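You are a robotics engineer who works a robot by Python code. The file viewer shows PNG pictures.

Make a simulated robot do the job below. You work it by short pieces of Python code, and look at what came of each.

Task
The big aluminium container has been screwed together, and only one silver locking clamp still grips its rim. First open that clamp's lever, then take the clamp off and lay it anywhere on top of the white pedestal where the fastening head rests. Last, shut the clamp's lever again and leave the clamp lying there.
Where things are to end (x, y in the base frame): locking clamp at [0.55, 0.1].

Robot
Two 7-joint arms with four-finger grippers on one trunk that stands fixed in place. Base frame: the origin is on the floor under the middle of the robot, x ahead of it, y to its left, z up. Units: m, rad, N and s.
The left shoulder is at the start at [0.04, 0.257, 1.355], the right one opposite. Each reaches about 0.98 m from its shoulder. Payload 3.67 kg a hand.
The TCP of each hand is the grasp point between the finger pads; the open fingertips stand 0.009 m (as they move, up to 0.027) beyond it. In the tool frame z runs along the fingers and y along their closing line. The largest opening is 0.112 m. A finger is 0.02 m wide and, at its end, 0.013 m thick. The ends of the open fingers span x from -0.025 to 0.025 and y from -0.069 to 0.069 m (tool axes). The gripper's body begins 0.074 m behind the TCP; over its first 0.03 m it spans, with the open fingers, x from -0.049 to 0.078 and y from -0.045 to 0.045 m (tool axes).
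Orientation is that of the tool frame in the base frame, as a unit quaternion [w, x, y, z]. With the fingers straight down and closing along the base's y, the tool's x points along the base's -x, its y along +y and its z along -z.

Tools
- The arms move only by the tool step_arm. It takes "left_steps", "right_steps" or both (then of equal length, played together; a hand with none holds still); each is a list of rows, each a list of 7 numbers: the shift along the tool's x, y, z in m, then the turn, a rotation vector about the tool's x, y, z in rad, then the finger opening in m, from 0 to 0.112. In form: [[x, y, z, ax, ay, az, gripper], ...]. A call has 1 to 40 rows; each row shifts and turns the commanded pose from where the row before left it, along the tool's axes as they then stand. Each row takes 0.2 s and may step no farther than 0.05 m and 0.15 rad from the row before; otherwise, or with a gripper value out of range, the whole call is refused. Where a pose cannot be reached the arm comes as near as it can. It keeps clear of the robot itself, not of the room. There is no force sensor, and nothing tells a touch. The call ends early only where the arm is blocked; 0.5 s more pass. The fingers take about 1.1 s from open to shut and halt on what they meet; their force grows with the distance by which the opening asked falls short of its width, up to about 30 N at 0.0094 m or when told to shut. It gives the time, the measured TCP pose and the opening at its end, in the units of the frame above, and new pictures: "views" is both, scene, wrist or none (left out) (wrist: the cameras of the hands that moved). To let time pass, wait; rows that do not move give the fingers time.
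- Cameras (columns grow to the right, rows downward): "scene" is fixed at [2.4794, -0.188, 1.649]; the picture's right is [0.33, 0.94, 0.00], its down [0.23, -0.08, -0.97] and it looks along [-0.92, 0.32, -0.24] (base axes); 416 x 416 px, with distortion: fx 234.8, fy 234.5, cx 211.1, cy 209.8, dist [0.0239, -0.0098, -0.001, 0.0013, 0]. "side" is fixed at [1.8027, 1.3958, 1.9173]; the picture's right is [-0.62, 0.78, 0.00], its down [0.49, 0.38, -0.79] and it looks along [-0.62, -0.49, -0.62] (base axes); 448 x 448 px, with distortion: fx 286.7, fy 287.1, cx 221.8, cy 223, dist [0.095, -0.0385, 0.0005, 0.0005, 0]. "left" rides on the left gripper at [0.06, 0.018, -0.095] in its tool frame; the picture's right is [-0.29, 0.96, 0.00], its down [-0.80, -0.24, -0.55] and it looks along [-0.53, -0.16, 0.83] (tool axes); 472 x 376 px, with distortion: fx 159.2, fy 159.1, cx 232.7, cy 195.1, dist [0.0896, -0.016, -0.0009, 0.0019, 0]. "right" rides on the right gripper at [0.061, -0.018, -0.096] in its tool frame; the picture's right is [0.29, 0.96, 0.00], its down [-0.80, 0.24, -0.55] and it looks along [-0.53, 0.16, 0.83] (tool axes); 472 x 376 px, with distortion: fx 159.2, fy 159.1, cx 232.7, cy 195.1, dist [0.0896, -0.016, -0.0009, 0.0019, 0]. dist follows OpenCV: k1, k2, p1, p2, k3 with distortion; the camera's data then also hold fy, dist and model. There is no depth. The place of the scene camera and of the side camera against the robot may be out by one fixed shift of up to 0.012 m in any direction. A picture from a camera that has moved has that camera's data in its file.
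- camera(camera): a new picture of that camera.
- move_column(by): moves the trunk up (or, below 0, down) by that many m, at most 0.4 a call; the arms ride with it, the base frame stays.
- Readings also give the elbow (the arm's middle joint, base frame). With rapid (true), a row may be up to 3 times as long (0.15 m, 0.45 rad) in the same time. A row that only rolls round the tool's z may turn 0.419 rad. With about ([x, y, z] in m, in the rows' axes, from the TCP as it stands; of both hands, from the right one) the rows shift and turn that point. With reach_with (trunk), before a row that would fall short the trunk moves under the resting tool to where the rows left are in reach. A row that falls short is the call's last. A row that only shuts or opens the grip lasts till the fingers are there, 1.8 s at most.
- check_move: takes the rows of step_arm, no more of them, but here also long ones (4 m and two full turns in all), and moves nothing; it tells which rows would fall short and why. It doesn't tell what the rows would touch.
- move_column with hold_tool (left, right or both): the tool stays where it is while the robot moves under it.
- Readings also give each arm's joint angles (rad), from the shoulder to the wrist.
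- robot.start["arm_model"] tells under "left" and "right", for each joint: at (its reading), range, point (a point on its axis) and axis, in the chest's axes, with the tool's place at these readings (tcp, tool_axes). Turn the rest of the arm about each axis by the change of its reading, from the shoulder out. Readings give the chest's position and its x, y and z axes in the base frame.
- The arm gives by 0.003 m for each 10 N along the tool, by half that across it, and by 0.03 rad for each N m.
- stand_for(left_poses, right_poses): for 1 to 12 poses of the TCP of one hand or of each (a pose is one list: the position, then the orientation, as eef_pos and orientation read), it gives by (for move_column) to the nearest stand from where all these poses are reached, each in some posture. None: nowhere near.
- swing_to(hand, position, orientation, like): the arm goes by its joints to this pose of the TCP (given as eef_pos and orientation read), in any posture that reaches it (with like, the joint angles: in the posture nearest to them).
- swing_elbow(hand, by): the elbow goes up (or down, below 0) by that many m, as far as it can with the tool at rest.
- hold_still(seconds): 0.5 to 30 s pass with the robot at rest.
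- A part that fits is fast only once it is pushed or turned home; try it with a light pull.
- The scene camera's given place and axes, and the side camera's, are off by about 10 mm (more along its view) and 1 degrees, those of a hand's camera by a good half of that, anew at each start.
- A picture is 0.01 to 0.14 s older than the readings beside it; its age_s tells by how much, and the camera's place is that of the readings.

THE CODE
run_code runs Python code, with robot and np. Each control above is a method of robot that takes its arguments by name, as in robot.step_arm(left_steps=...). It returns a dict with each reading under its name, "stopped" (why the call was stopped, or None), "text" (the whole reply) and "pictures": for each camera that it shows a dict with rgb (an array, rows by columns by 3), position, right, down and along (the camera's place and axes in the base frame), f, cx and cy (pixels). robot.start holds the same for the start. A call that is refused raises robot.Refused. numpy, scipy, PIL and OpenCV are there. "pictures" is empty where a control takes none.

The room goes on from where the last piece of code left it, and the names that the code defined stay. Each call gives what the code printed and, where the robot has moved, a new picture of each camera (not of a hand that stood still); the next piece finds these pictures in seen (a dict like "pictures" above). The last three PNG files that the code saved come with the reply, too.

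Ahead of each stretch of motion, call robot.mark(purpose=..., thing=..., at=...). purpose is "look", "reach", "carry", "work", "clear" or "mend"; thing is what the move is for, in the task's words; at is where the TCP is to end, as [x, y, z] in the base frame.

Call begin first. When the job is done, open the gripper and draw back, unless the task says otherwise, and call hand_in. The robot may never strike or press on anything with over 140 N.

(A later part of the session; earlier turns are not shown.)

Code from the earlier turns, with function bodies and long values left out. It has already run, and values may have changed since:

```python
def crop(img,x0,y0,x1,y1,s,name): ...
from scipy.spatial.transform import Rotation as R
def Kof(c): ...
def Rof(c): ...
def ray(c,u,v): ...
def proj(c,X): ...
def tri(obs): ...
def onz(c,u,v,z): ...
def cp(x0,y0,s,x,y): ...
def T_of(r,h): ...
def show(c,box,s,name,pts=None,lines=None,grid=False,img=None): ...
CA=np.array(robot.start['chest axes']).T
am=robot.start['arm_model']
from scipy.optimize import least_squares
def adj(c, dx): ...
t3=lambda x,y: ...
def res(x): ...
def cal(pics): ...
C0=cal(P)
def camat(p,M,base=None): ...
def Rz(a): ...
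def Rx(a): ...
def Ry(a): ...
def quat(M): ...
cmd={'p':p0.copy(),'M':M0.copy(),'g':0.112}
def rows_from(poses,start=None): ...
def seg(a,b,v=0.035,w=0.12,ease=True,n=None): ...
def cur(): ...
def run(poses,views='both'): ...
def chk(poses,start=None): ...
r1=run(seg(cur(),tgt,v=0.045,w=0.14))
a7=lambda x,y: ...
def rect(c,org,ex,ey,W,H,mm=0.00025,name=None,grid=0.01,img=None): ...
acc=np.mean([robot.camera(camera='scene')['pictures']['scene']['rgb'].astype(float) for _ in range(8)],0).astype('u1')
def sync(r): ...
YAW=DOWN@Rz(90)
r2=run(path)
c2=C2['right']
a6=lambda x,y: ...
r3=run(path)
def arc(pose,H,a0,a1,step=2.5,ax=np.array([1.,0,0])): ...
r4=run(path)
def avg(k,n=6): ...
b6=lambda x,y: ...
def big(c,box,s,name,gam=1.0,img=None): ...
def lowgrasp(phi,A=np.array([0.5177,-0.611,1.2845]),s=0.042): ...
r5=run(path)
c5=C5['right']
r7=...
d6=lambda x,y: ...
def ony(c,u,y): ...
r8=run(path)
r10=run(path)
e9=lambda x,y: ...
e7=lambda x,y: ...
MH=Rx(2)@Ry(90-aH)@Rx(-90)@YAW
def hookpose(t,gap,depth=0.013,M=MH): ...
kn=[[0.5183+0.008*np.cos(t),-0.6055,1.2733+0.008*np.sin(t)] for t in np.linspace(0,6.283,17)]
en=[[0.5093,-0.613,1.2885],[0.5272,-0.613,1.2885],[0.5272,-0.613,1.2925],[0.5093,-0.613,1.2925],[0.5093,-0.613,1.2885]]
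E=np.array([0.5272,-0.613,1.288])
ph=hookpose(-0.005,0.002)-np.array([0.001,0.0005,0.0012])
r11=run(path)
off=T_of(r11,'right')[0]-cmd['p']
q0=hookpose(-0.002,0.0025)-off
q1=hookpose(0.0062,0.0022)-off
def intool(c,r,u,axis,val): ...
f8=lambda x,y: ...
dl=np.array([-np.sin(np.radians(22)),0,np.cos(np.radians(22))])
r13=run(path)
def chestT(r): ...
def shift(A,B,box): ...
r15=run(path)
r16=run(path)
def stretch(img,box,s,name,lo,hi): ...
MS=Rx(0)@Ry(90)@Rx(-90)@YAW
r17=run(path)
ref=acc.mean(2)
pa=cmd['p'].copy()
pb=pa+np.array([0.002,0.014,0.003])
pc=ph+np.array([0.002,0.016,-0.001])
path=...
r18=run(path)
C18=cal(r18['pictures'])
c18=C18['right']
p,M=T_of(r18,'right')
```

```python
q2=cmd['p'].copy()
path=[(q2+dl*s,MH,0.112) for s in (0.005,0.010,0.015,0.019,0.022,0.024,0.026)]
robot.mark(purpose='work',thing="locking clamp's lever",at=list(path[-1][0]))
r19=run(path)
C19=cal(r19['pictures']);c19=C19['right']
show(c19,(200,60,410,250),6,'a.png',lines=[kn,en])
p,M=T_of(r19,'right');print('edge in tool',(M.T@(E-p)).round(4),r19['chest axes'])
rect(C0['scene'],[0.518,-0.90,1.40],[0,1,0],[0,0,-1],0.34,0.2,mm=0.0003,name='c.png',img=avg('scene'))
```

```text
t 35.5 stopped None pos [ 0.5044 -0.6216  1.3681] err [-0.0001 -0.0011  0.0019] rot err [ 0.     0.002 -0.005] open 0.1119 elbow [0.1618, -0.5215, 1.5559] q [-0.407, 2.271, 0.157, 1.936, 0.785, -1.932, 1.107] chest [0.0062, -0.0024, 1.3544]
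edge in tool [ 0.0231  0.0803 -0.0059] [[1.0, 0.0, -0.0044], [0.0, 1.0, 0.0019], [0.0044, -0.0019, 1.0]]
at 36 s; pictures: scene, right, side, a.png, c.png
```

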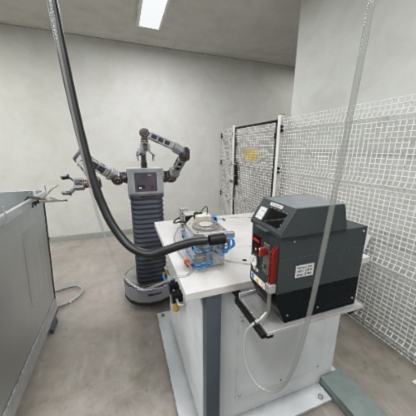

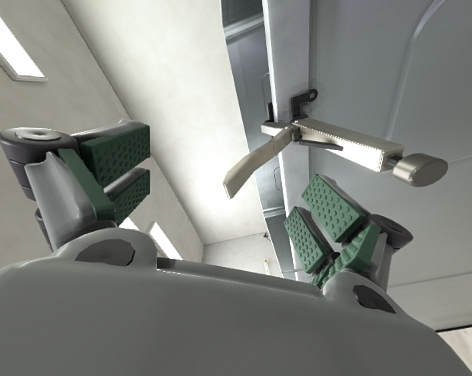

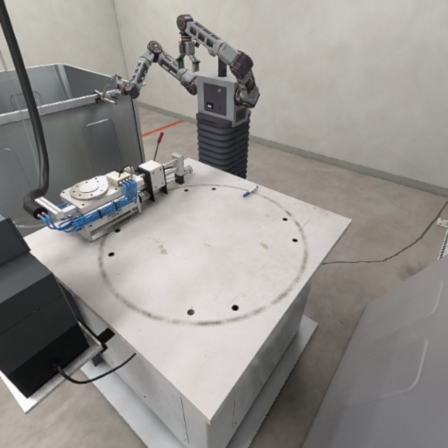

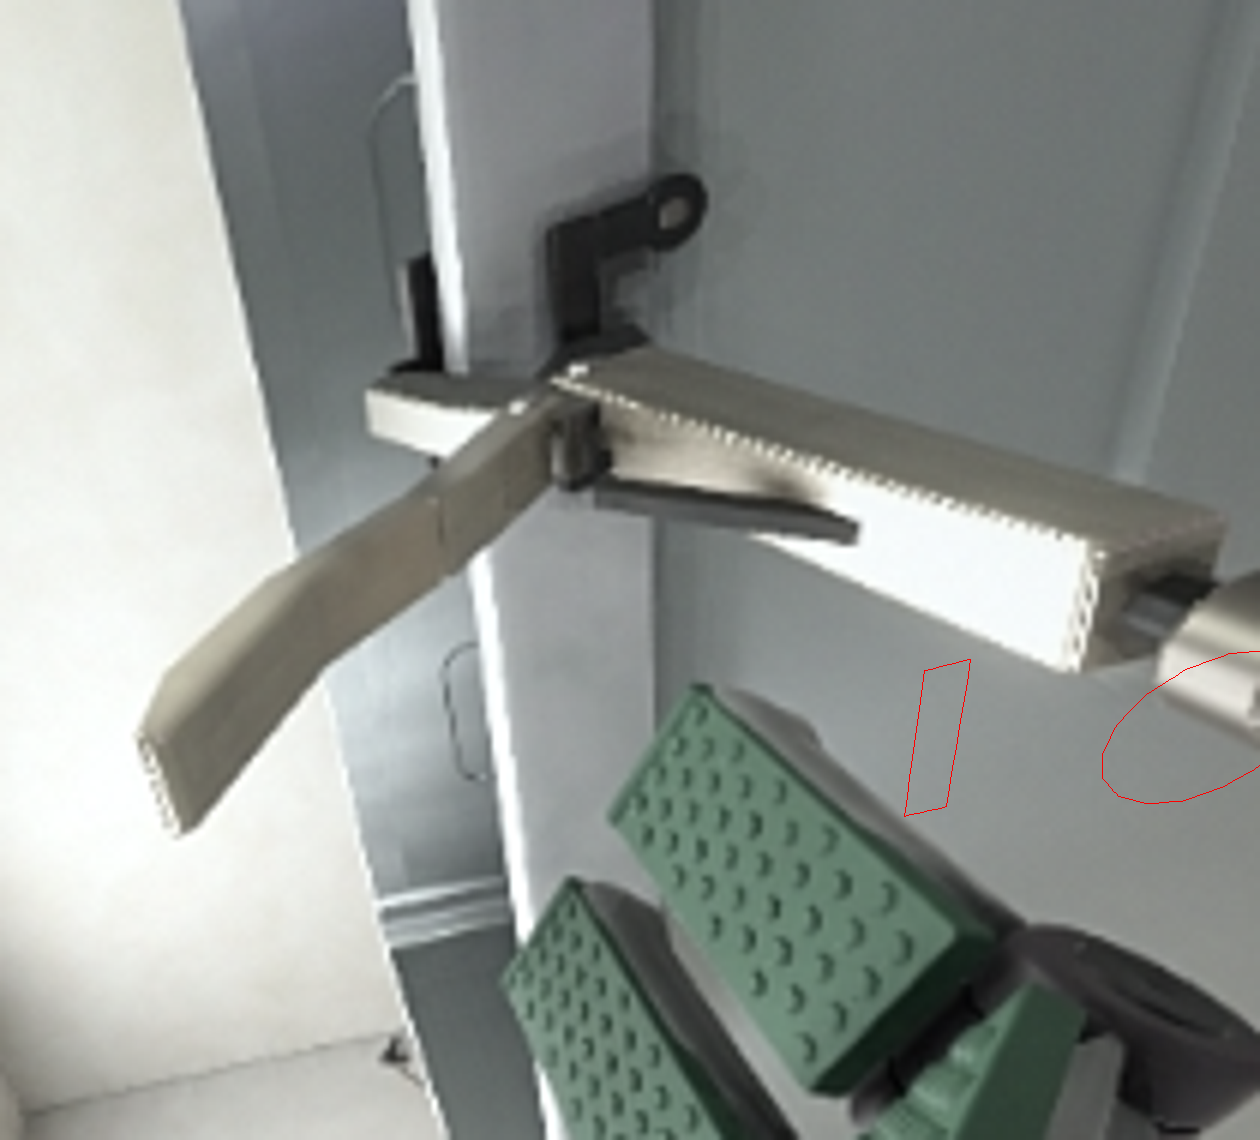

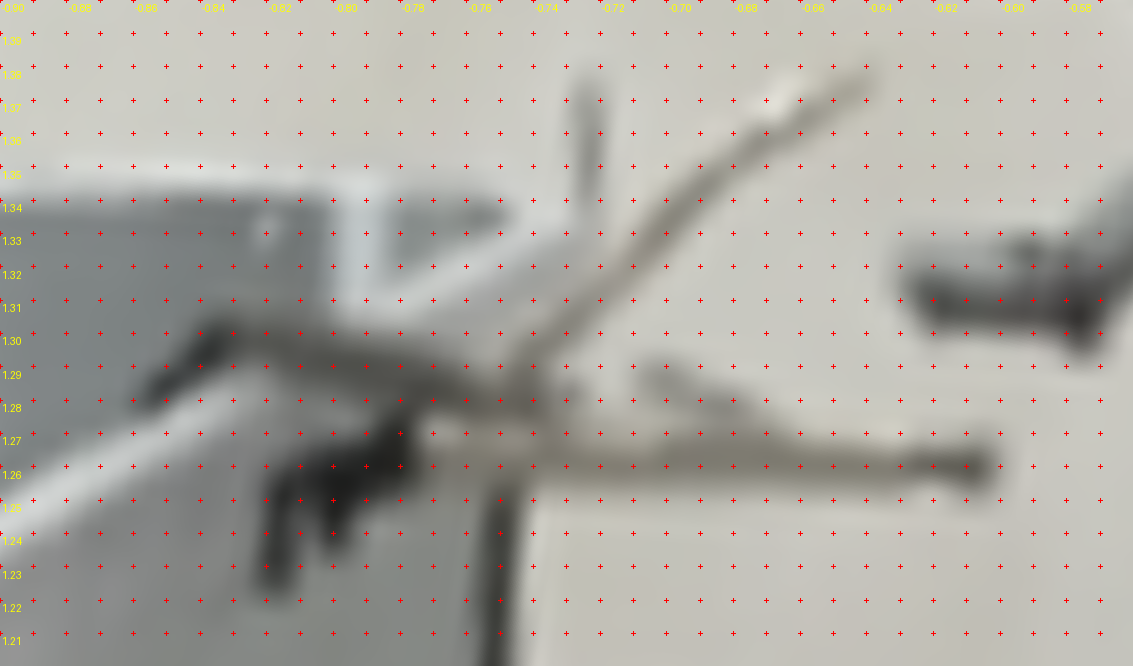

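```python
sda=avg('side',10);sca=avg('scene',10)
for nm,c,img in [('a',C0['side'],sda),('b',C0['left'],None)]:
    rect(c,[0.40,0.50,0.996],[0,-1,0],[1,0,0],0.55,0.55,mm=0.0005,name=nm+'.png',grid=0.025,img=img)
print('foot',onz(C0['side'],*t3(540,553),0.996),'foot2',onz(C0['side'],*t3(500,582),0.996),onz(C0['side'],*t3(462,603),0.996))
print('post top',tri([(C0['side'],*t3(533,465)),(C0['scene'],*t3(550,624))]))
show(C0['side'],(130,125,215,210),13,'c.png',img=sda,lines=[[[0.45,0.1,.996],[0.70,0.1,.996]],[[0.55,0.02,.996],[0.55,0.25,.996]]])
```

```text
foot [0.7517 0.2379 0.996 ] foot2 [0.879  0.2541 0.996 ] [0.9743 0.2518 0.996 ]
post top (array([0.7288, 0.2204, 1.1805]), [0.0037, 0.0037])
at 36 s; pictures: a.png, b.png, c.png
```

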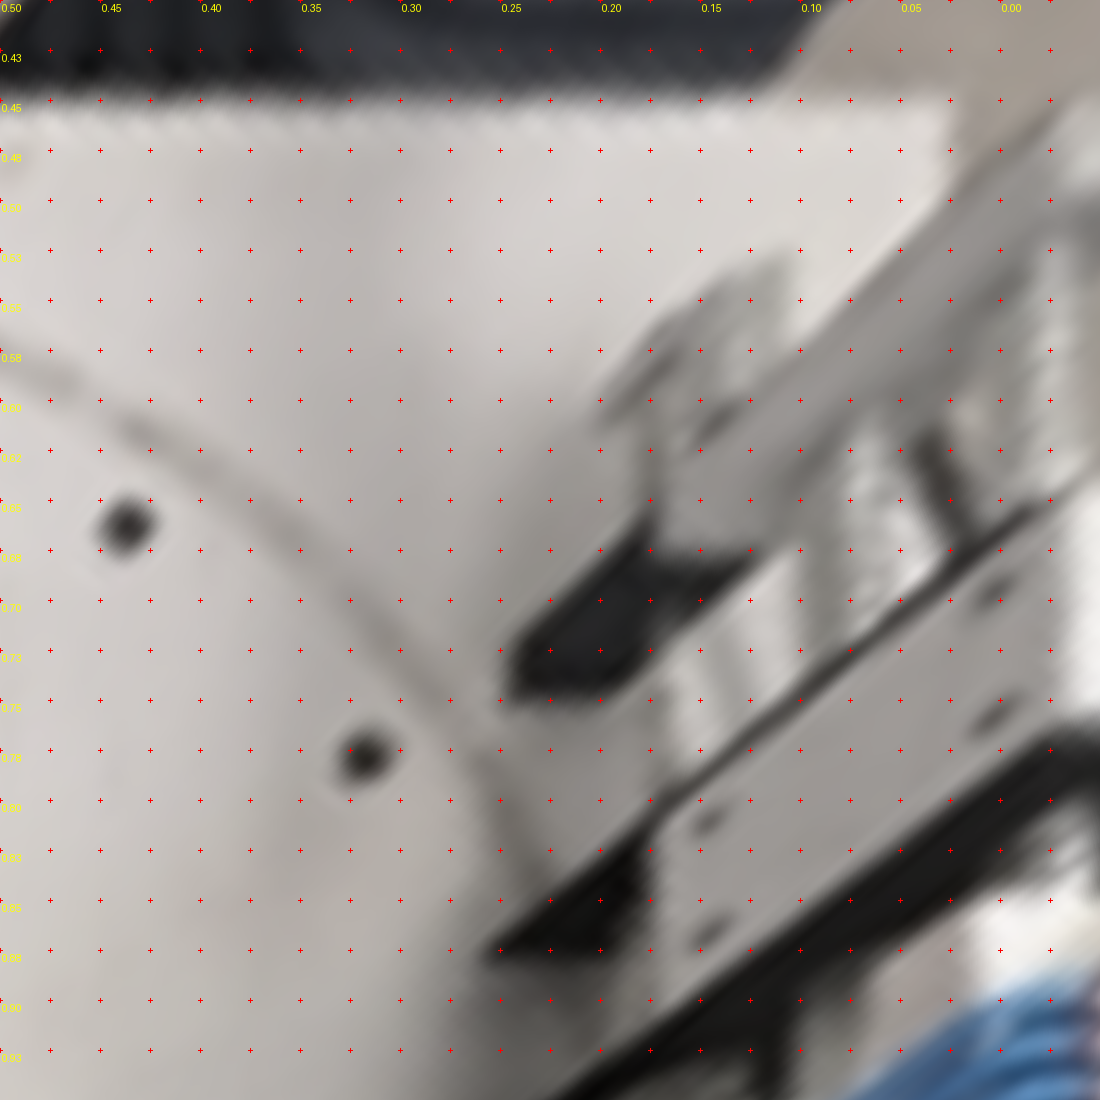

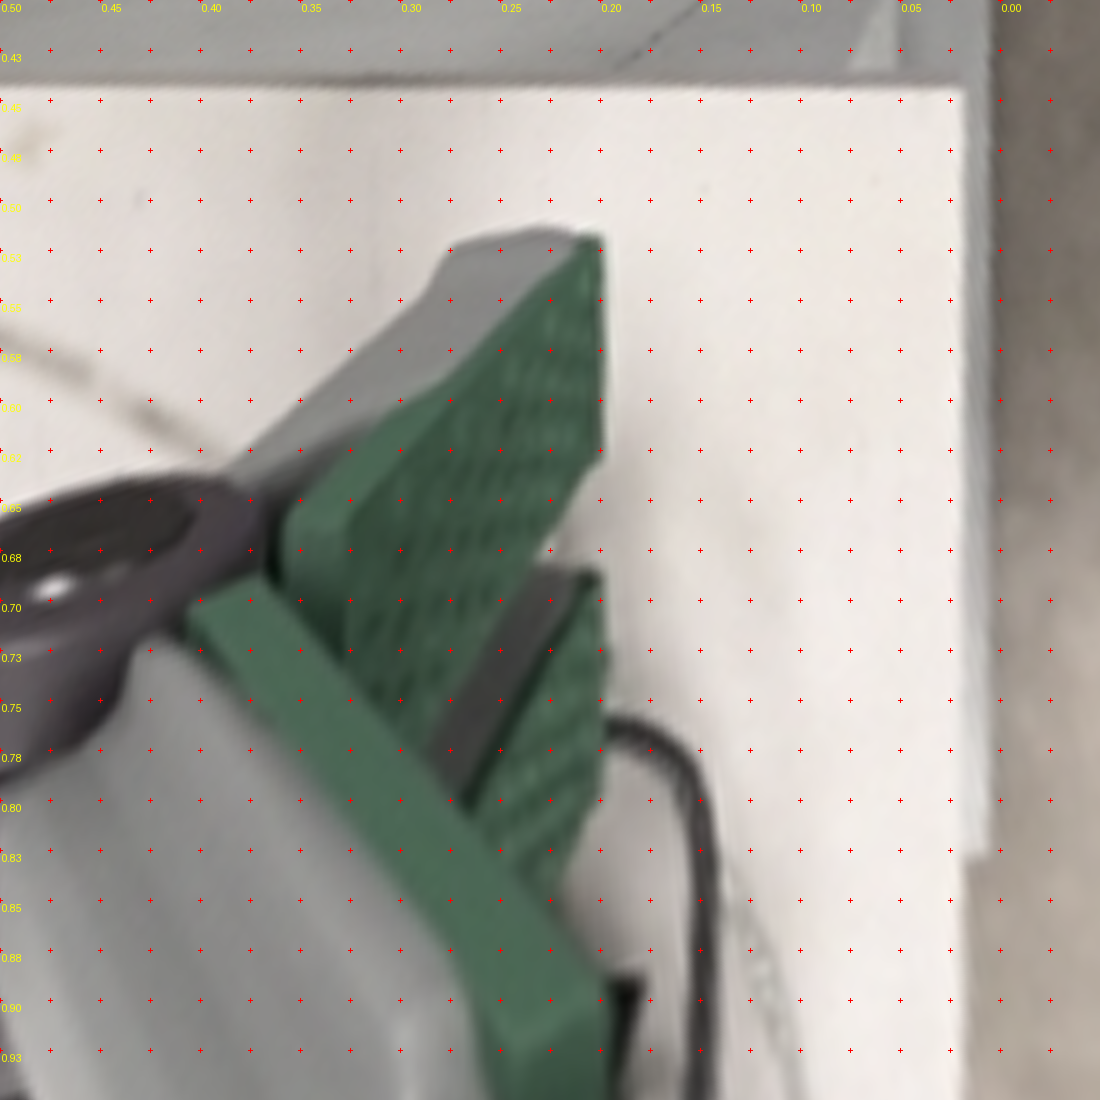

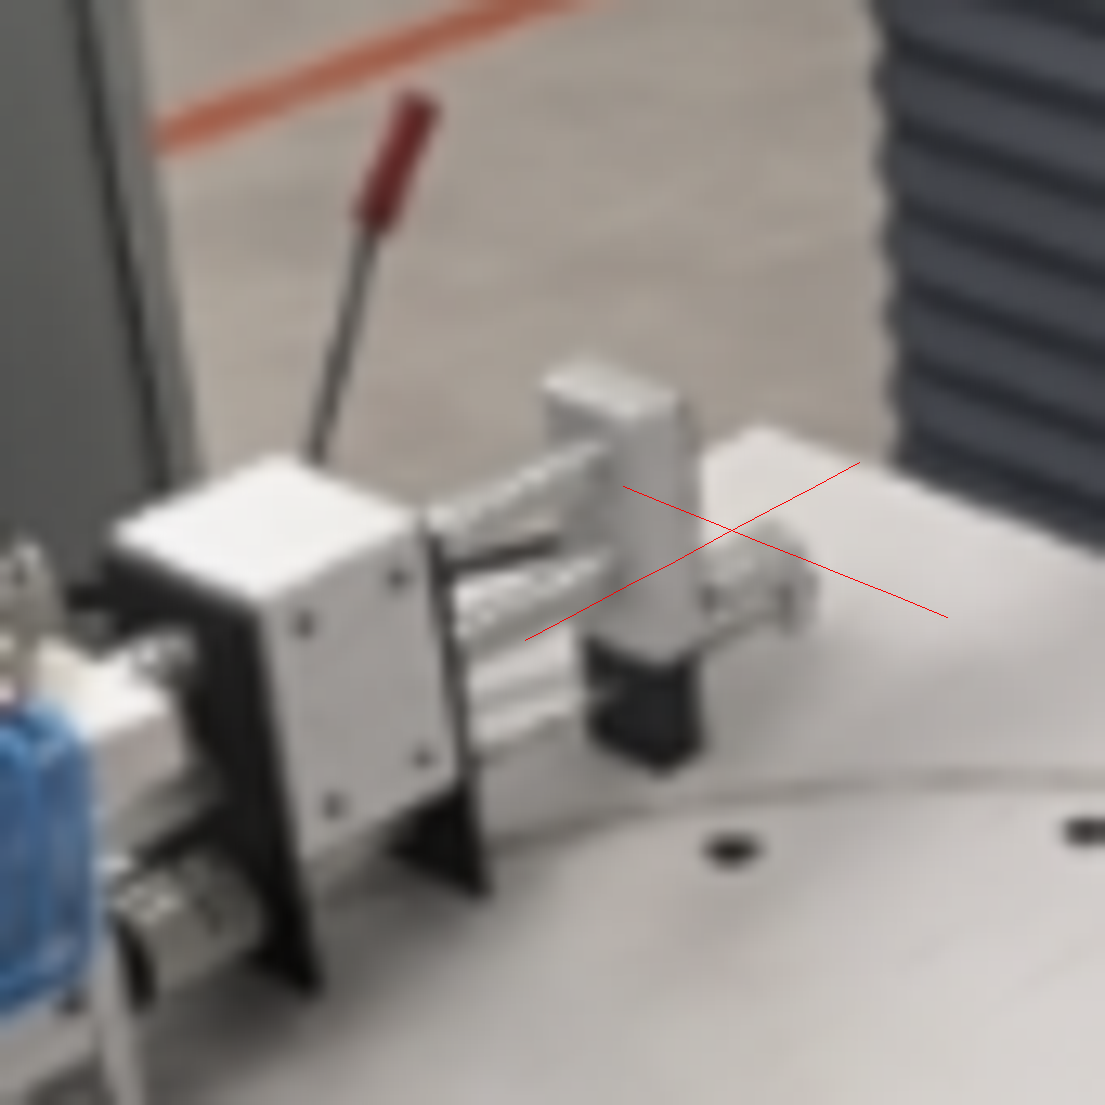

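```python
g6=lambda x,y:cp(200,60,6,x,y)
def tri_yz(c,u,y,z):
    o,d=ray(c,*u);t=(d[1]*(y-o[1])+d[2]*(z-o[2]))/(d[1]**2+d[2]**2);return (o+t*d).round(4)
print('lever end',tri_yz(c19,g6(162,785),-0.640,1.375))
print('knob',tri_yz(c19,(429.5,171.5),-0.6055,1.259))
# rigid fit of the frame from known points
model=np.array([[0.5183,-0.6055,1.2733],[0.4905,-0.8055,1.2535],[0.5108,-0.628,1.2815],[0.5258,-0.628,1.2815],[0.5108,-0.628,1.2685],[0.5090,-0.770,1.2885]])
obs=np.array([(429.5,171.5),g6(675,208),g6(1100,545),g6(1075,672),g6(1228,512),g6(578,370)])
ctr=np.array([0.5183,-0.81,1.27])
def fr(t,X): return (X-ctr)@R.from_rotvec(t[3:]).as_matrix().T+ctr+t[:3]
s=least_squares(lambda t:np.r_[(proj(c19,fr(t,model))-obs).ravel(),t[1]/0.001,(fr(t,model)[0,2]-1.258)/0.002],np.zeros(6),x_scale=0.01)
print(s.x.round(4),s.fun.round(1));print(fr(s.x,model).round(4))
show(c19,(200,60,472,250),5,'a.png',fr(s.x,model))
rect(C0['scene'],[0.514,-0.90,1.40],[0,1,0],[0,0,-1],0.34,0.2,mm=0.0003,name='b.png',img=sca)
show(C0['side'],(85,75,135,115),22,'c.png',img=sda)
```

```text
lever end [ 0.5151 -0.6403  1.3734]
knob [ 0.5169 -0.6064  1.2598]
[ 0.0006 -0.0012 -0.02    0.0269  0.041   0.0085] [ 1.   0.2 -0.   0.4 -1.8  0.9 -1.2 -0.   1.8 -0.7  0.2 -0.4 -1.2  0.4]
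[[ 0.5175 -0.6068  1.2588]
 [ 0.4904 -0.8065  1.2348]
 [ 0.5105 -0.6296  1.2667]
 [ 0.5255 -0.6295  1.2661]
 [ 0.5099 -0.6293  1.2537]
 [ 0.5101 -0.7718  1.2699]]
at 36 s; pictures: a.png, b.png, c.png
```

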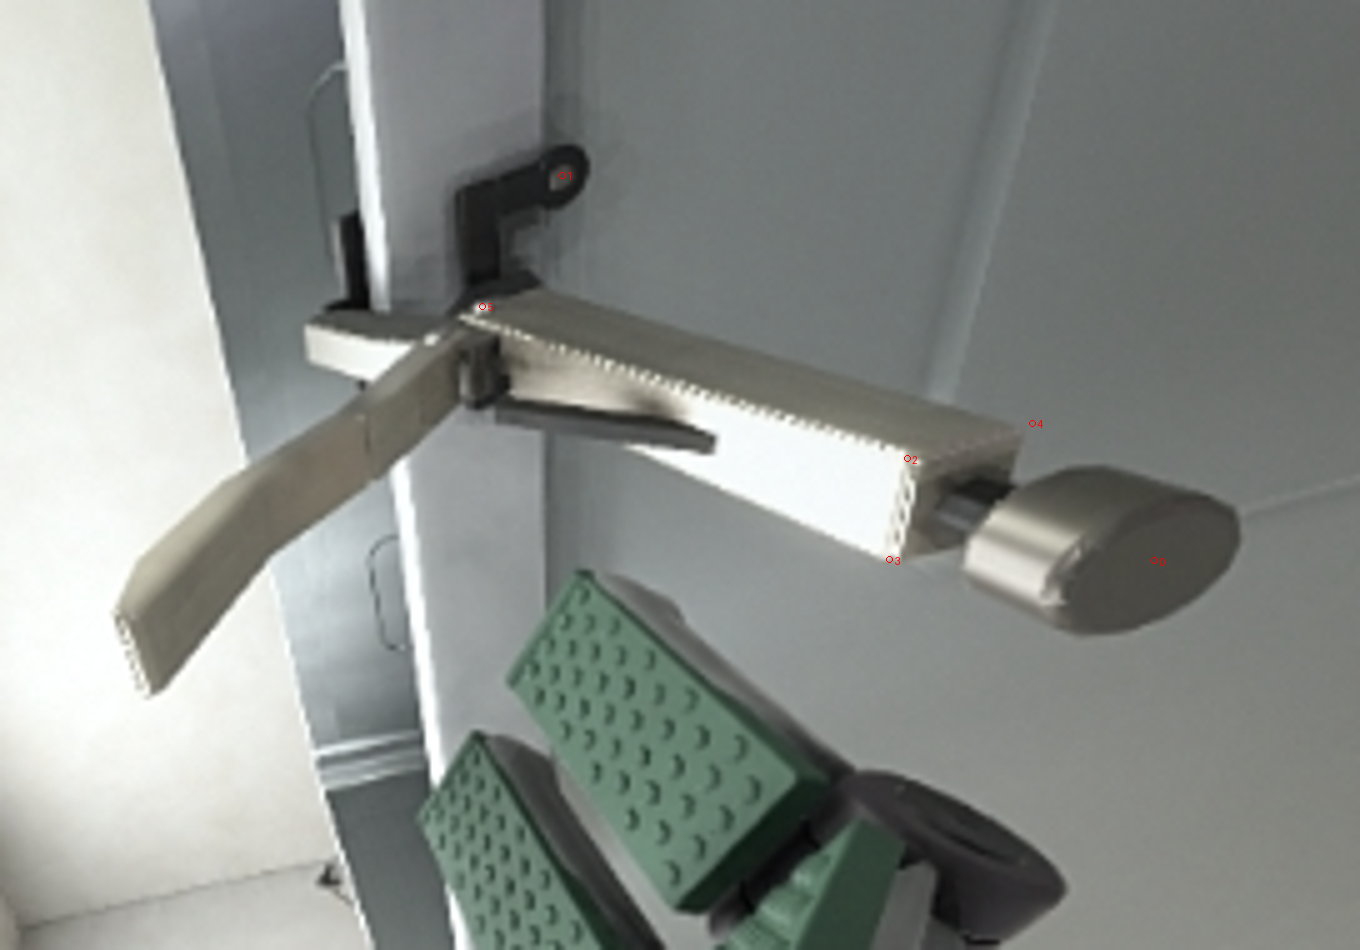

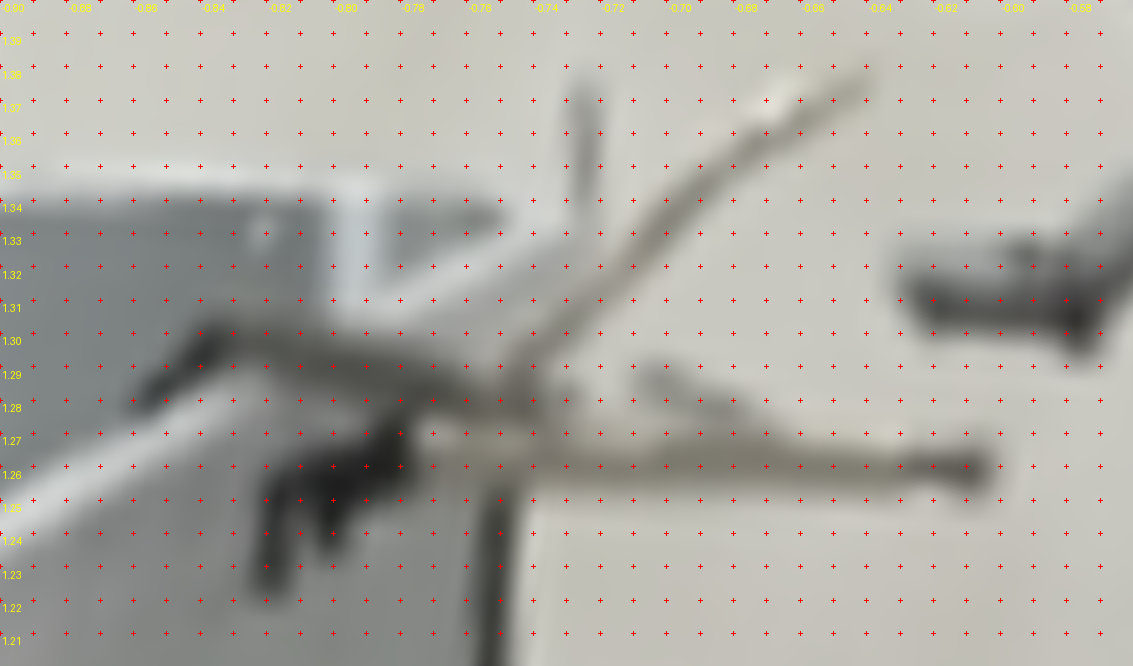

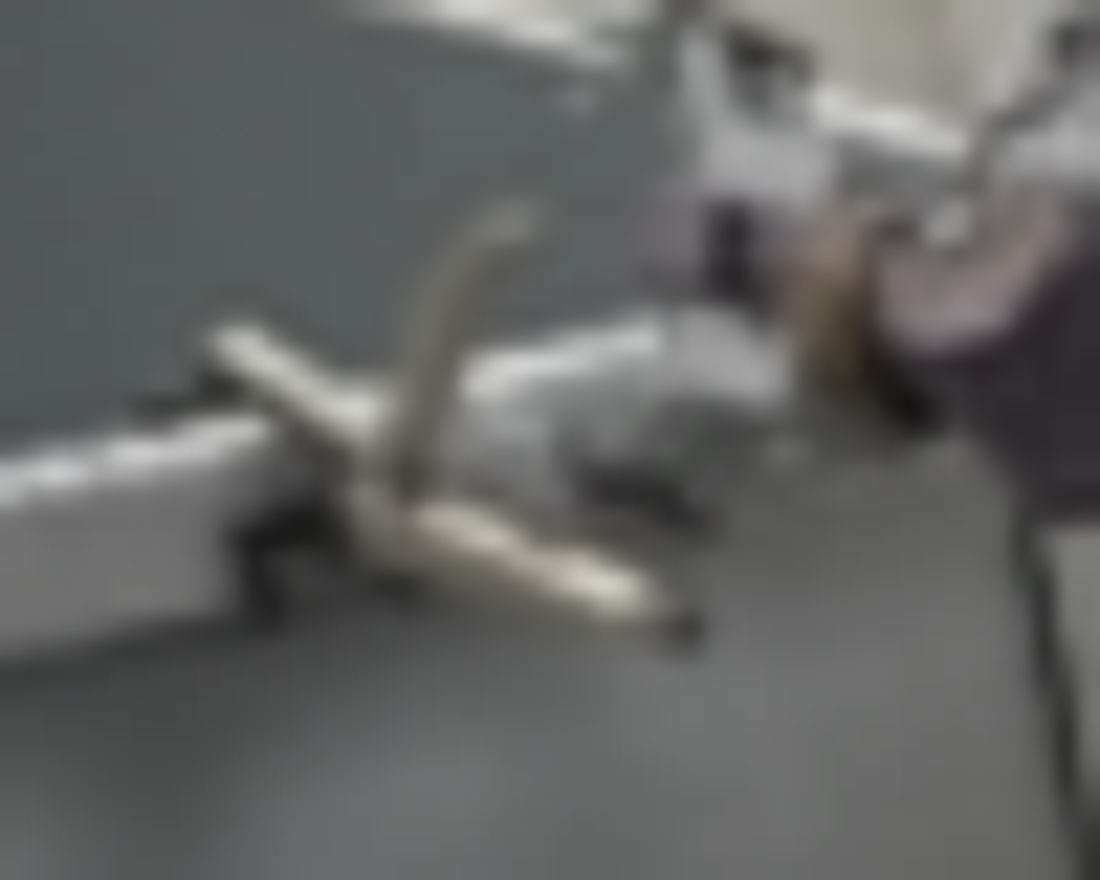

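```python
pG=np.array([0.517,-0.714,1.325]);MG=YAW.copy()
padb=np.array([0.518,-0.808,1.228])
def place(padxy,yaw,zt=0.996,pitch=-6.5):
    Q=Rz(yaw)@Rx(pitch);return np.array([*padxy,zt])+Q@(pG-padb),Q@MG
def spline(keys,n):
    from scipy.interpolate import PchipInterpolator as PC
    from scipy.spatial.transform import RotationSpline
    P_=np.array([k[0] for k in keys]);G=np.array([k[2] for k in keys]);M0_=keys[0][1]
    RV=np.array([R.from_matrix(k[1]@M0_.T).as_rotvec() for k in keys])
    d=np.r_[0,np.cumsum([max(np.linalg.norm(a[0]-b[0])/0.045,np.linalg.norm(R.from_matrix(a[1].T@b[1]).as_rotvec())/0.135,0.3) for a,b in zip(keys[:-1],keys[1:])])]
    n=n or int(np.ceil(d[-1]*1.4))
    t=np.linspace(0,1,n+1)[1:];t=(0.5*t+0.5*(3*t*t-2*t**3))*d[-1]
    return [(p,R.from_rotvec(w).as_matrix()@M0_,float(np.clip(g,0,0.112))) for p,w,g in zip(PC(d,P_)(t),PC(d,RV)(t),PC(d,G)(t))]
pre=(np.array([0.517,-0.700,1.418]),Rx(-8)@YAW,0.06)
keys=[cur(),(np.array([0.512,-0.607,1.40]),Rx(20)@Ry(35)@Rx(-90)@YAW,0.112),(np.array([0.517,-0.635,1.425]),Rx(-40)@Ry(0)@YAW,0.09),pre]
appr=spline(keys,None);print(len(appr),np.abs(np.array(rows_from(appr))[:,3:6]).max(),max(np.linalg.norm(r[3:6]) for r in rows_from(appr)))
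for p,M,g in appr: print((M.T@(np.array([0.517,-0.64,1.375])-p)).round(3),(M.T@(np.array([0.517,-0.68,1.36])-p)).round(3),round(g,3))
for yaw,pxy in [(0,(0.54,0.06)),(25,(0.575,0.065)),(45,(0.60,0.07))]:
    pP,MP=place(pxy,yaw);print(yaw,pP)
    rest=[(pG,MG,0),(pG+[0,0,0.09],MG,0),(np.array([0.52,-0.55,1.41]),MG,0),(np.array([0.53,-0.2,1.27]),Rz(yaw*0.6)@MG,0),(pP+[0,0,0.08],MP,0),(pP,MP,0),(pP+Rz(yaw)@np.array([0,0.09,-0.03]),MP,0)]
    chk(appr+rest)
```

```text
20 0.11098240348327698 0.13128635317825813
[-0.013  0.002  0.022] [-0.006  0.012  0.063] 0.112
[-0.01   0.005  0.025] [-0.003  0.013  0.066] 0.112
[-0.006  0.007  0.028] [-0.     0.014  0.07 ] 0.112
[-0.001  0.01   0.032] [0.003 0.014 0.074] 0.112
[0.003 0.011 0.036] [0.005 0.013 0.078] 0.112
[0.006 0.011 0.039] [0.007 0.012 0.082] 0.112
[0.01  0.011 0.041] [0.008 0.01  0.084] 0.112
[0.013 0.01  0.043] [0.009 0.008 0.085] 0.11
[0.017 0.008 0.043] [0.01  0.006 0.085] 0.107
[0.021 0.006 0.044] [0.011 0.004 0.085] 0.104
[0.024 0.004 0.044] [0.011 0.002 0.084] 0.1
[0.026 0.002 0.043] [0.01  0.001 0.082] 0.095
[0.028 0.    0.042] [0.008 0.    0.08 ] 0.091
[ 0.03 -0.    0.04] [ 0.006 -0.     0.076] 0.087
[ 0.034 -0.001  0.038] [ 0.007 -0.     0.071] 0.082
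[ 0.039 -0.001  0.035] [ 0.01  -0.001  0.066] 0.077
[ 0.046 -0.002  0.033] [ 0.014 -0.001  0.061] 0.072
[ 0.053 -0.001  0.033] [ 0.019 -0.001  0.058] 0.068
[ 0.06  -0.001  0.033] [ 0.024 -0.001  0.056] 0.063
[0.065 0.    0.034] [0.028 0.    0.055] 0.06
0 [0.539      0.16437647 1.08173537]
right hand would fall short: row 25, 26, 27 (row 25: joint 1, 2 at its end (1 is at the shoulder); short by 0.262 m and 0.087 rad; no clear posture reaches the last pose from here; it does with the tool turned by [0.262, 0.0, 0.0] rad about the base axes; with reach_with the robot looks for a place from which the rows are in reach)
25 [0.52998229 0.15917459 1.08173537]
right hand would fall short: row 25, 26, 27 (row 25: joint 1, 2 at its end (1 is at the shoulder); short by 0.253 m and 0.14 rad; another posture of the arm reaches the last pose; with reach_with the robot looks for a place from which the rows are in reach)
45 [0.52548759 0.1430982  1.08173537]
right hand would fall short: row 25, 26, 27 (row 25: joint 1, 2 at its end (1 is at the shoulder); short by 0.234 m and 0.227 rad; another posture of the arm reaches the last pose; with reach_with the robot looks for a place from which the rows are in reach)
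at 36 s; pictures: scene, side
```

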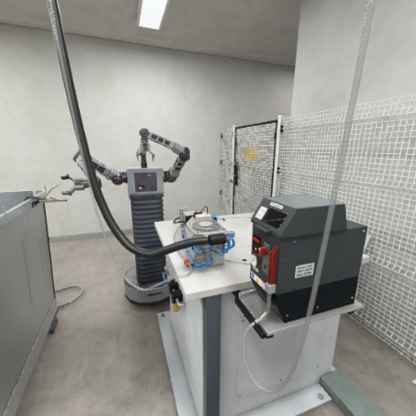

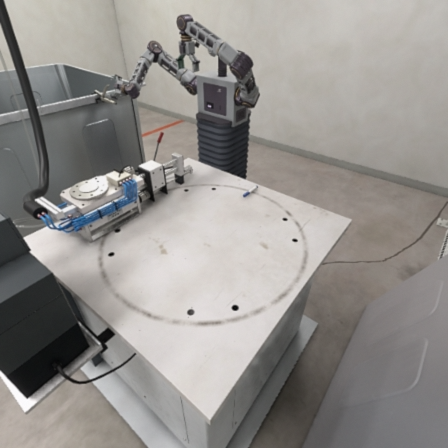

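```python
def mkfk(h):
    m=am[h];at=np.array(m['at']);pt=np.array(m['point']);ax=np.array(m['axis']);ax/=np.linalg.norm(ax,axis=1)[:,None]
    tcp=np.array(m['tcp']);TA=np.array(m['tool_axes']).T;U,_,Vt=np.linalg.svd(TA);TA=U@Vt
    def fk(q,chest=np.array([0.0045,-0.002,1.354]),full=False):
        Rm=np.eye(3);t=np.zeros(3);js=[];axs=[]
        for i in range(7):
            js.append(Rm@pt[i]+t);axs.append(Rm@ax[i])
            Q=R.from_rotvec(ax[i]*(q[i]-at[i])).as_matrix()
            t=t+Rm@(pt[i]-Q@pt[i]);Rm=Rm@Q
        p=chest+CA@(Rm@tcp+t);M=CA@Rm@TA
        if full: return p,M,chest+np.array(js)@CA.T,np.array(axs)@CA.T
        return p,M
    return fk,np.array(m['range'])
fkR,rngR=mkfk('right');fkL,rngL=mkfk('left')
for r in (r1,r4,r16,r19):
    p,M=fkR(r['right_joint angles']);pp,MM=T_of(r,'right');print((p-pp).round(4),R.from_matrix(M@MM.T).as_rotvec().round(3))
def ik(p,M,q0,fk=fkR,rng=rngR,w=1e-3,chest=np.array([0.0045,-0.002,1.354]),mg=0.03):
    q0=np.clip(q0,rng[:,0]+mg+1e-4,rng[:,1]-mg-1e-4)
    def f(q):
        a,B=fk(q,chest);return np.r_[a-p,0.3*R.from_matrix(B@M.T).as_rotvec(),w*(q-q0)]
    s=least_squares(f,q0,bounds=(rng[:,0]+mg,rng[:,1]-mg),max_nfev=60);return s.x,np.linalg.norm(s.fun[:6])
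rs=np.random.default_rng(0)
def sols(p,M,n=40,**k):
    out=[]
    rng=k.get('rng',rngR)
    for _ in range(n):
        q,e=ik(p,M,rs.uniform(rng[:,0],rng[:,1]),**k)
        if e<1e-3: out.append(q)
    return sorted(out,key=lambda q:q[0])
for nm,(p,M) in [('grasp',(pG,MG)),('place0',place((0.54,0.06),0)),('place25',place((0.575,0.065),25)),('place45',place((0.60,0.07),45))]:
    print(nm)
    for q in sols(p,M): print('  ',q.round(2),fkR(q,full=True)[2][3].round(2))
```

```text
[-0.0031  0.0029  0.0049] [-0.003 -0.005  0.001]
[-0.007   0.005   0.0068] [-0.002 -0.005 -0.002]
[-0.0007  0.0007 -0.    ] [0.004 0.002 0.002]
[-0.0058  0.0031  0.0037] [-0.002 -0.005  0.002]
grasp
   [-1.12  1.87  1.47  1.02  1.51 -1.92  1.3 ] [ 0.16 -0.58  1.41]
   [-1.05  1.88  1.37  1.02  1.54 -1.9   1.3 ] [ 0.16 -0.58  1.42]
   [-0.79  1.91  0.97  1.02 -1.44  1.82 -1.84] [ 0.15 -0.58  1.44]
   [-0.69  1.94  0.81  1.02 -1.37  1.79 -1.85] [ 0.15 -0.58  1.45]
   [-0.51  2.54 -0.43  1.02 -0.25  1.39 -2.22] [ 0.2  -0.47  1.59]
   [-0.48  2.48 -0.35  1.02 -0.36  1.41 -2.17] [ 0.19 -0.48  1.58]
   [-0.43  2.18  0.13  1.02 -0.91  1.57 -1.95] [ 0.16 -0.54  1.53]
   [-0.43  2.31 -0.08  1.02 -0.69  1.49 -2.03] [ 0.17 -0.52  1.55]
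   [-0.43  2.27 -0.03  1.02 -0.75  1.51 -2.  ] [ 0.16 -0.53  1.55]
   [ 1.65  0.26  1.12  1.02  1.75  1.98 -2.82] [ 0.37 -0.37  1.39]
   [ 1.71  0.23  1.22  1.02 -1.52 -1.92  0.31] [ 0.37 -0.37  1.41]
   [ 1.77  0.21  1.3   1.02  1.52  1.86 -2.83] [ 0.37 -0.36  1.43]
   [ 1.81  1.26 -1.36  1.02 -1.75  1.98 -1.85] [ 0.17 -0.58  1.39]
   [ 1.81  1.27 -1.36  1.02  1.39 -1.98  1.29] [ 0.17 -0.58  1.39]
   [ 1.81  1.27 -1.36  1.02  1.39 -1.98  1.29] [ 0.17 -0.58  1.39]
   [ 1.81  1.26 -1.36  1.02 -1.75  1.98 -1.85] [ 0.17 -0.58  1.39]
   [ 1.81  1.26 -1.37  1.02 -1.75  1.98 -1.85] [ 0.17 -0.58  1.39]
   [ 1.86  1.27 -1.44  1.02  1.42 -1.96  1.3 ] [ 0.17 -0.58  1.4 ]
   [ 2.09  0.2   1.76  1.02  0.99  1.6  -2.74] [ 0.34 -0.36  1.52]
   [ 2.13  0.21  1.82  1.02 -2.22 -1.57  0.42] [ 0.33 -0.36  1.53]
   [ 2.19  0.23  1.92  1.02 -2.33 -1.53  0.46] [ 0.32 -0.36  1.54]
   [ 2.31  1.24 -2.11  1.02  1.67 -1.84  1.3 ] [ 0.16 -0.58  1.44]
   [ 2.45  0.38  2.33  1.01  0.27  1.4  -2.46] [ 0.26 -0.41  1.59]
   [ 2.56  1.15 -2.54  1.01 -1.27  1.73 -1.87] [ 0.15 -0.57  1.47]
   [ 2.56  0.49  2.54  1.02 -0.01  1.38 -2.33] [ 0.23 -0.44  1.59]
place0
   [ 1.05 -0.25 -1.    1.12  0.71 -1.98  2.64] [ 0.34 -0.14  1.2 ]
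   [ 1.05 -0.25 -1.    1.12  0.71 -1.98  2.64] [ 0.34 -0.14  1.2 ]
   [ 1.05 -0.25 -1.    1.12  0.71 -1.98  2.64] [ 0.34 -0.14  1.2 ]
   [ 1.05 -0.25 -1.    1.12  0.71 -1.98  2.64] [ 0.34 -0.14  1.2 ]
   [ 1.05 -0.25 -1.    1.12  0.71 -1.98  2.64] [ 0.34 -0.14  1.2 ]
   [ 1.05 -0.25 -1.    1.12  0.71 -1.98  2.64] [ 0.34 -0.14  1.2 ]
   [ 1.14 -0.2  -1.14  1.12  0.9  -1.91  2.71] [ 0.35 -0.16  1.23]
   [ 1.4  -0.13 -1.48  1.12 -1.81  1.7  -0.33] [ 0.38 -0.18  1.3 ]
   [ 1.43 -0.13 -1.52  1.12 -1.76  1.68 -0.33] [ 0.38 -0.18  1.31]
   [ 1.51 -0.13 -1.64  1.12  1.51 -1.6   2.82] [ 0.38 -0.18  1.33]
   [ 1.65 -0.15 -1.82  1.12  1.72 -1.48  2.82] [ 0.38 -0.17  1.37]
   [ 1.66 -0.15 -1.83  1.12 -1.4   1.47 -0.32] [ 0.38 -0.17  1.38]
   [ 1.67 -0.16 -1.84  1.12 -1.39  1.46 -0.33] [ 0.38 -0.17  1.38]
   [ 1.68 -0.16 -1.85  1.12  1.76 -1.46  2.82] [ 0.38 -0.17  1.38]
   [ 1.8  -0.21 -2.02  1.12 -1.17  1.35 -0.36] [ 0.37 -0.16  1.42]
   [ 1.82 -0.22 -2.05  1.12 -1.14  1.33 -0.37] [ 0.37 -0.15  1.42]
   [ 1.84 -0.23 -2.08  1.12 -1.1   1.31 -0.38] [ 0.37 -0.15  1.43]
   [ 1.86 -0.24 -2.11  1.12  2.08 -1.29  2.75] [ 0.37 -0.15  1.43]
   [ 1.9  -0.27 -2.17  1.12 -0.98  1.26 -0.41] [ 0.36 -0.14  1.45]
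   [ 1.96 -0.31 -2.26  1.12  2.29 -1.21  2.69] [ 0.35 -0.13  1.46]
   [ 2.04 -0.37 -2.37  1.12 -0.69  1.15 -0.52] [ 0.34 -0.11  1.48]
   [ 2.04 -0.37 -2.37  1.12 -0.68  1.15 -0.52] [ 0.34 -0.11  1.48]
place25
   [ 1.02 -0.2  -1.03  1.23  0.7  -1.98  2.24] [ 0.34 -0.16  1.19]
   [ 1.02 -0.2  -1.03  1.23  0.7  -1.98  2.24] [ 0.34 -0.16  1.19]
   [ 1.02 -0.2  -1.03  1.23  0.7  -1.98  2.24] [ 0.34 -0.16  1.19]
   [ 1.02 -0.2  -1.03  1.23  0.7  -1.98  2.24] [ 0.34 -0.16  1.19]
   [ 1.02 -0.2  -1.03  1.23  0.7  -1.98  2.24] [ 0.34 -0.16  1.19]
   [ 1.02 -0.2  -1.03  1.23  0.7  -1.98  2.24] [ 0.34 -0.16  1.19]
   [ 1.02 -0.2  -1.03  1.23  0.7  -1.98  2.24] [ 0.34 -0.16  1.19]
   [ 1.02 -0.21 -1.03  1.23 -2.44  1.98 -0.9 ] [ 0.34 -0.16  1.19]
   [ 1.1  -0.16 -1.13  1.23 -2.29  1.92 -0.84] [ 0.35 -0.17  1.21]
   [ 1.27 -0.1  -1.33  1.23 -2.03  1.79 -0.75] [ 0.37 -0.19  1.26]
   [ 1.34 -0.09 -1.42  1.23  1.22 -1.73  2.42] [ 0.38 -0.19  1.28]
   [ 1.43 -0.08 -1.54  1.23 -1.79  1.65 -0.7 ] [ 0.38 -0.2   1.31]
   [ 1.45 -0.08 -1.56  1.23  1.38 -1.64  2.44] [ 0.39 -0.2   1.31]
   [ 1.5  -0.08 -1.61  1.23 -1.7   1.6  -0.69] [ 0.39 -0.2   1.33]
   [ 1.74 -0.13 -1.91  1.23 -1.36  1.38 -0.7 ] [ 0.38 -0.18  1.4 ]
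   [ 1.74 -0.13 -1.91  1.23 -1.36  1.38 -0.7 ] [ 0.38 -0.18  1.4 ]
   [ 1.77 -0.14 -1.96  1.23  1.84 -1.35  2.43] [ 0.38 -0.18  1.41]
   [ 1.79 -0.15 -1.97  1.23  1.85 -1.34  2.43] [ 0.38 -0.18  1.42]
   [ 1.85 -0.18 -2.05  1.23 -1.19  1.28 -0.73] [ 0.37 -0.17  1.43]
place45
   [ 0.99 -0.14 -1.03  1.34  0.7  -1.98  1.91] [ 0.34 -0.18  1.18]
   [ 0.99 -0.14 -1.03  1.34  0.7  -1.98  1.91] [ 0.34 -0.18  1.18]
   [ 0.99 -0.14 -1.03  1.34  0.7  -1.98  1.91] [ 0.34 -0.18  1.18]
   [ 0.99 -0.14 -1.03  1.34 -2.44  1.98 -1.23] [ 0.34 -0.18  1.18]
   [ 0.99 -0.14 -1.03  1.34 -2.44  1.98 -1.23] [ 0.34 -0.18  1.18]
   [ 0.99 -0.14 -1.03  1.34 -2.44  1.98 -1.23] [ 0.34 -0.18  1.18]
   [ 1.15 -0.06 -1.22  1.34 -2.19  1.86 -1.12] [ 0.36 -0.2   1.22]
   [ 1.4  -0.01 -1.5   1.34  1.29 -1.66  2.12] [ 0.39 -0.22  1.3 ]
   [ 1.51 -0.01 -1.63  1.34  1.43 -1.56  2.14] [ 0.39 -0.22  1.33]
   [ 1.54 -0.01 -1.67  1.34  1.47 -1.53  2.15] [ 0.39 -0.22  1.34]
   [ 1.55 -0.01 -1.67  1.34 -1.67  1.53 -0.99] [ 0.39 -0.22  1.34]
   [ 1.66 -0.03 -1.8   1.34 -1.53  1.43 -0.99] [ 0.39 -0.21  1.38]
   [ 1.8  -0.07 -1.96  1.34 -1.35  1.3  -1.01] [ 0.38 -0.2   1.42]
   [ 1.93 -0.14 -2.12  1.34  2.   -1.17  2.09] [ 0.37 -0.18  1.46]
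   [ 2.06 -0.24 -2.28  1.34 -0.91  1.05 -1.14] [ 0.35 -0.15  1.5 ]
   [ 2.2  -0.37 -2.45  1.34 -0.6   0.94 -1.28] [ 0.31 -0.11  1.52]
at 36 s; pictures: none, as the robot has not moved
```

```python
robot.mark(purpose='reach',thing="locking clamp",at=list(pG))
pre=(np.array([0.5165,-0.708,1.392]),Rx(-2)@YAW,0.056)
keys=[cur(),(np.array([0.512,-0.609,1.398]),Rx(20)@Ry(35)@Rx(-90)@YAW,0.112),(np.array([0.5165,-0.640,1.418]),Rx(-40)@YAW,0.09),(np.array([0.5165,-0.688,1.412]),Rx(-12)@YAW,0.066),pre]
appr=spline(keys,None)
print(len(appr),max(np.linalg.norm(r[3:6]) for r in rows_from(appr)))
print(np.array([M.T@(np.array([0.517,-0.64,1.375])-p) for p,M,g in appr]).round(3)[-9:])
r20=run(appr)
C20=cal(r20['pictures']);c20=C20['right']
show(c20,(140,20,340,280),5,'a.png',fr(s.x,model))
```

```text
21 0.1316922411262608
[[0.027 0.001 0.033]
 [0.03  0.    0.031]
 [0.034 0.    0.029]
 [0.04  0.    0.027]
 [0.047 0.    0.026]
 [0.053 0.001 0.026]
 [0.059 0.    0.025]
 [0.064 0.    0.019]
 [0.069 0.001 0.015]]
t 40.8 stopped None pos [ 0.5189 -0.7097  1.3932] err [ 0.0024 -0.0017  0.0012] rot err [ 0.005  0.001 -0.009] open 0.0558 elbow [0.1542, -0.556, 1.5055] q [-0.517, 2.079, 0.593, 0.948, 1.892, -1.82, 1.265] chest [0.0048, -0.0032, 1.3551]
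at 41 s; pictures: scene, right, side, a.png
```

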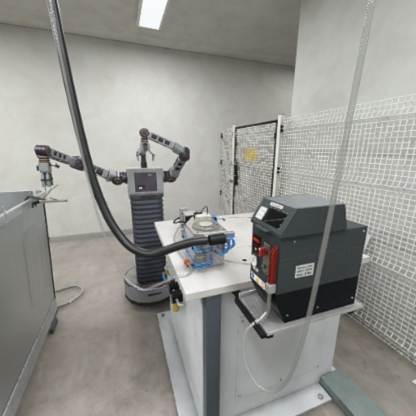

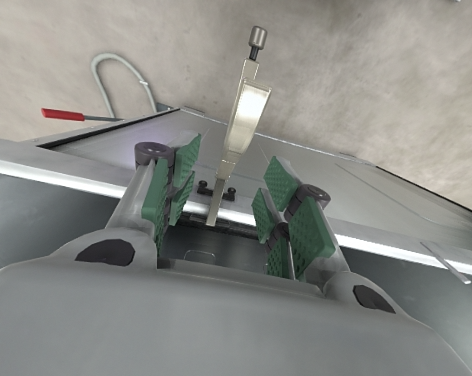

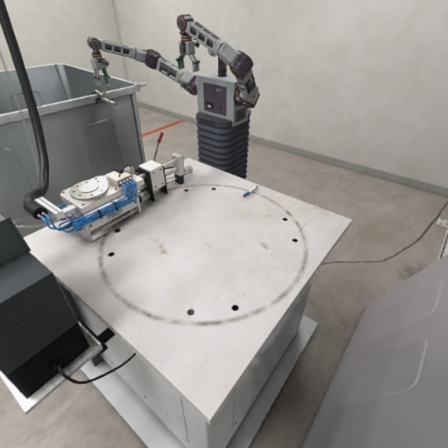

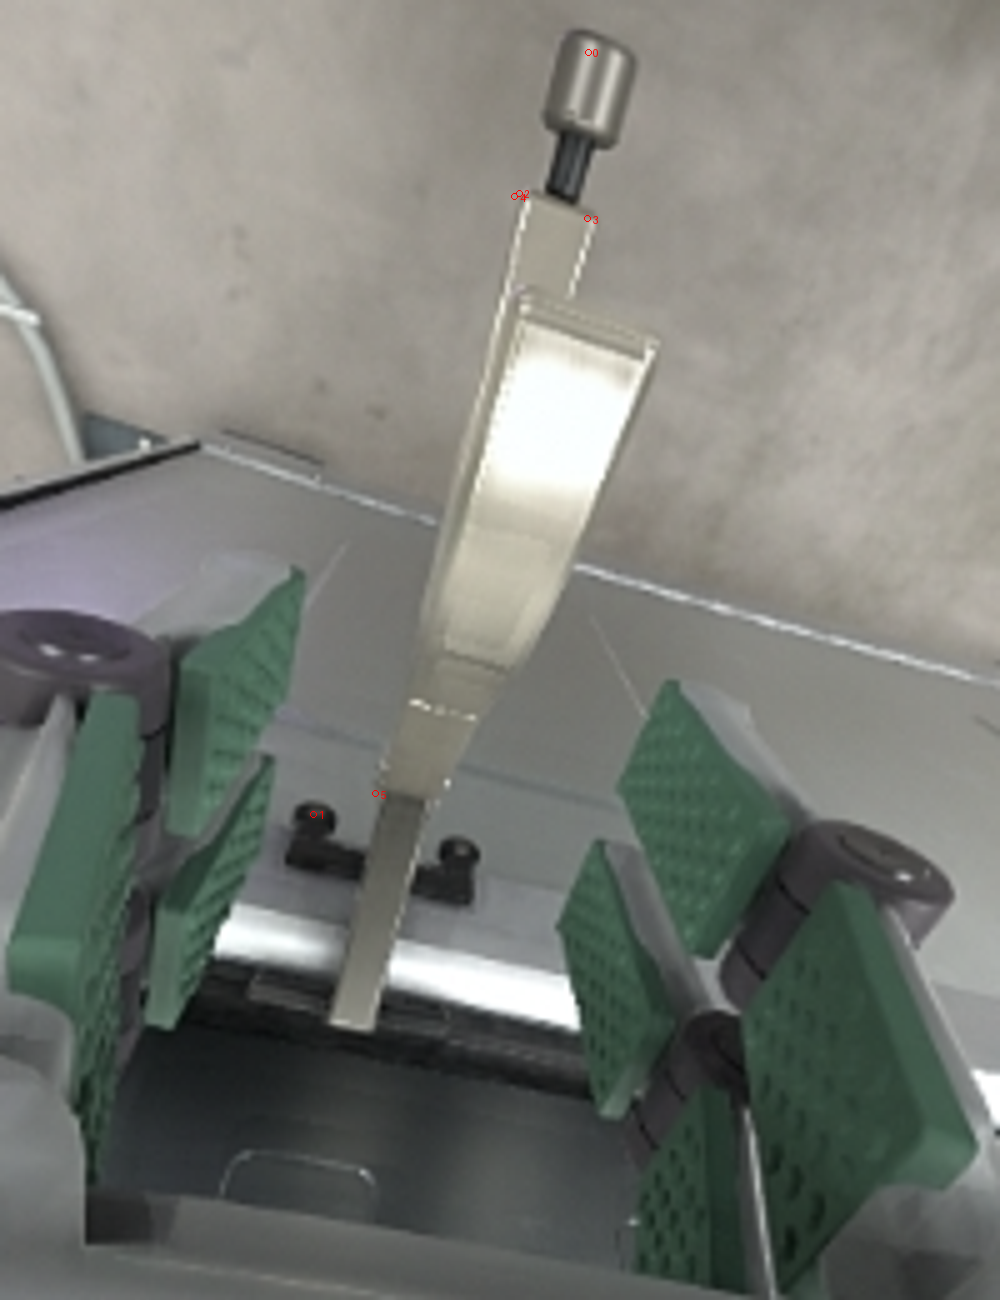

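```python
h5=lambda x,y:cp(140,20,5,x,y)
e1=tri([(c19,*g6(141,735)),(c20,*h5(520,292))]);e2=tri([(c19,*g6(180,835)),(c20,*h5(660,342))]);print(e1,e2)
print('kink',tri([(c19,*g6(437,497)),(c20,*h5(410,703))]),tri([(c19,*g6(445,575)),(c20,*h5(477,717))]))
print('root',onz(c20,*h5(405,797),1.288),'jaw tip',onz(c20,*h5(352,1028),1.305))
rect(c19,[0.5085,-0.87,1.39],[0,1,0],[0,0,-1],0.28,0.17,mm=0.00025,name='a.png')
```

```text
(array([ 0.5106, -0.6463,  1.375 ]), [0.0009, 0.0009]) (array([ 0.5281, -0.6461,  1.3745]), [0.0003, 0.0003])
kink (array([ 0.5125, -0.7206,  1.3152]), [0.0003, 0.0003]) (array([ 0.5282, -0.7193,  1.316 ]), [0.0004, 0.0004])
root [ 0.5181 -0.7602  1.288 ] jaw tip [ 0.5201 -0.8379  1.305 ]
at 41 s; pictures: a.png
```

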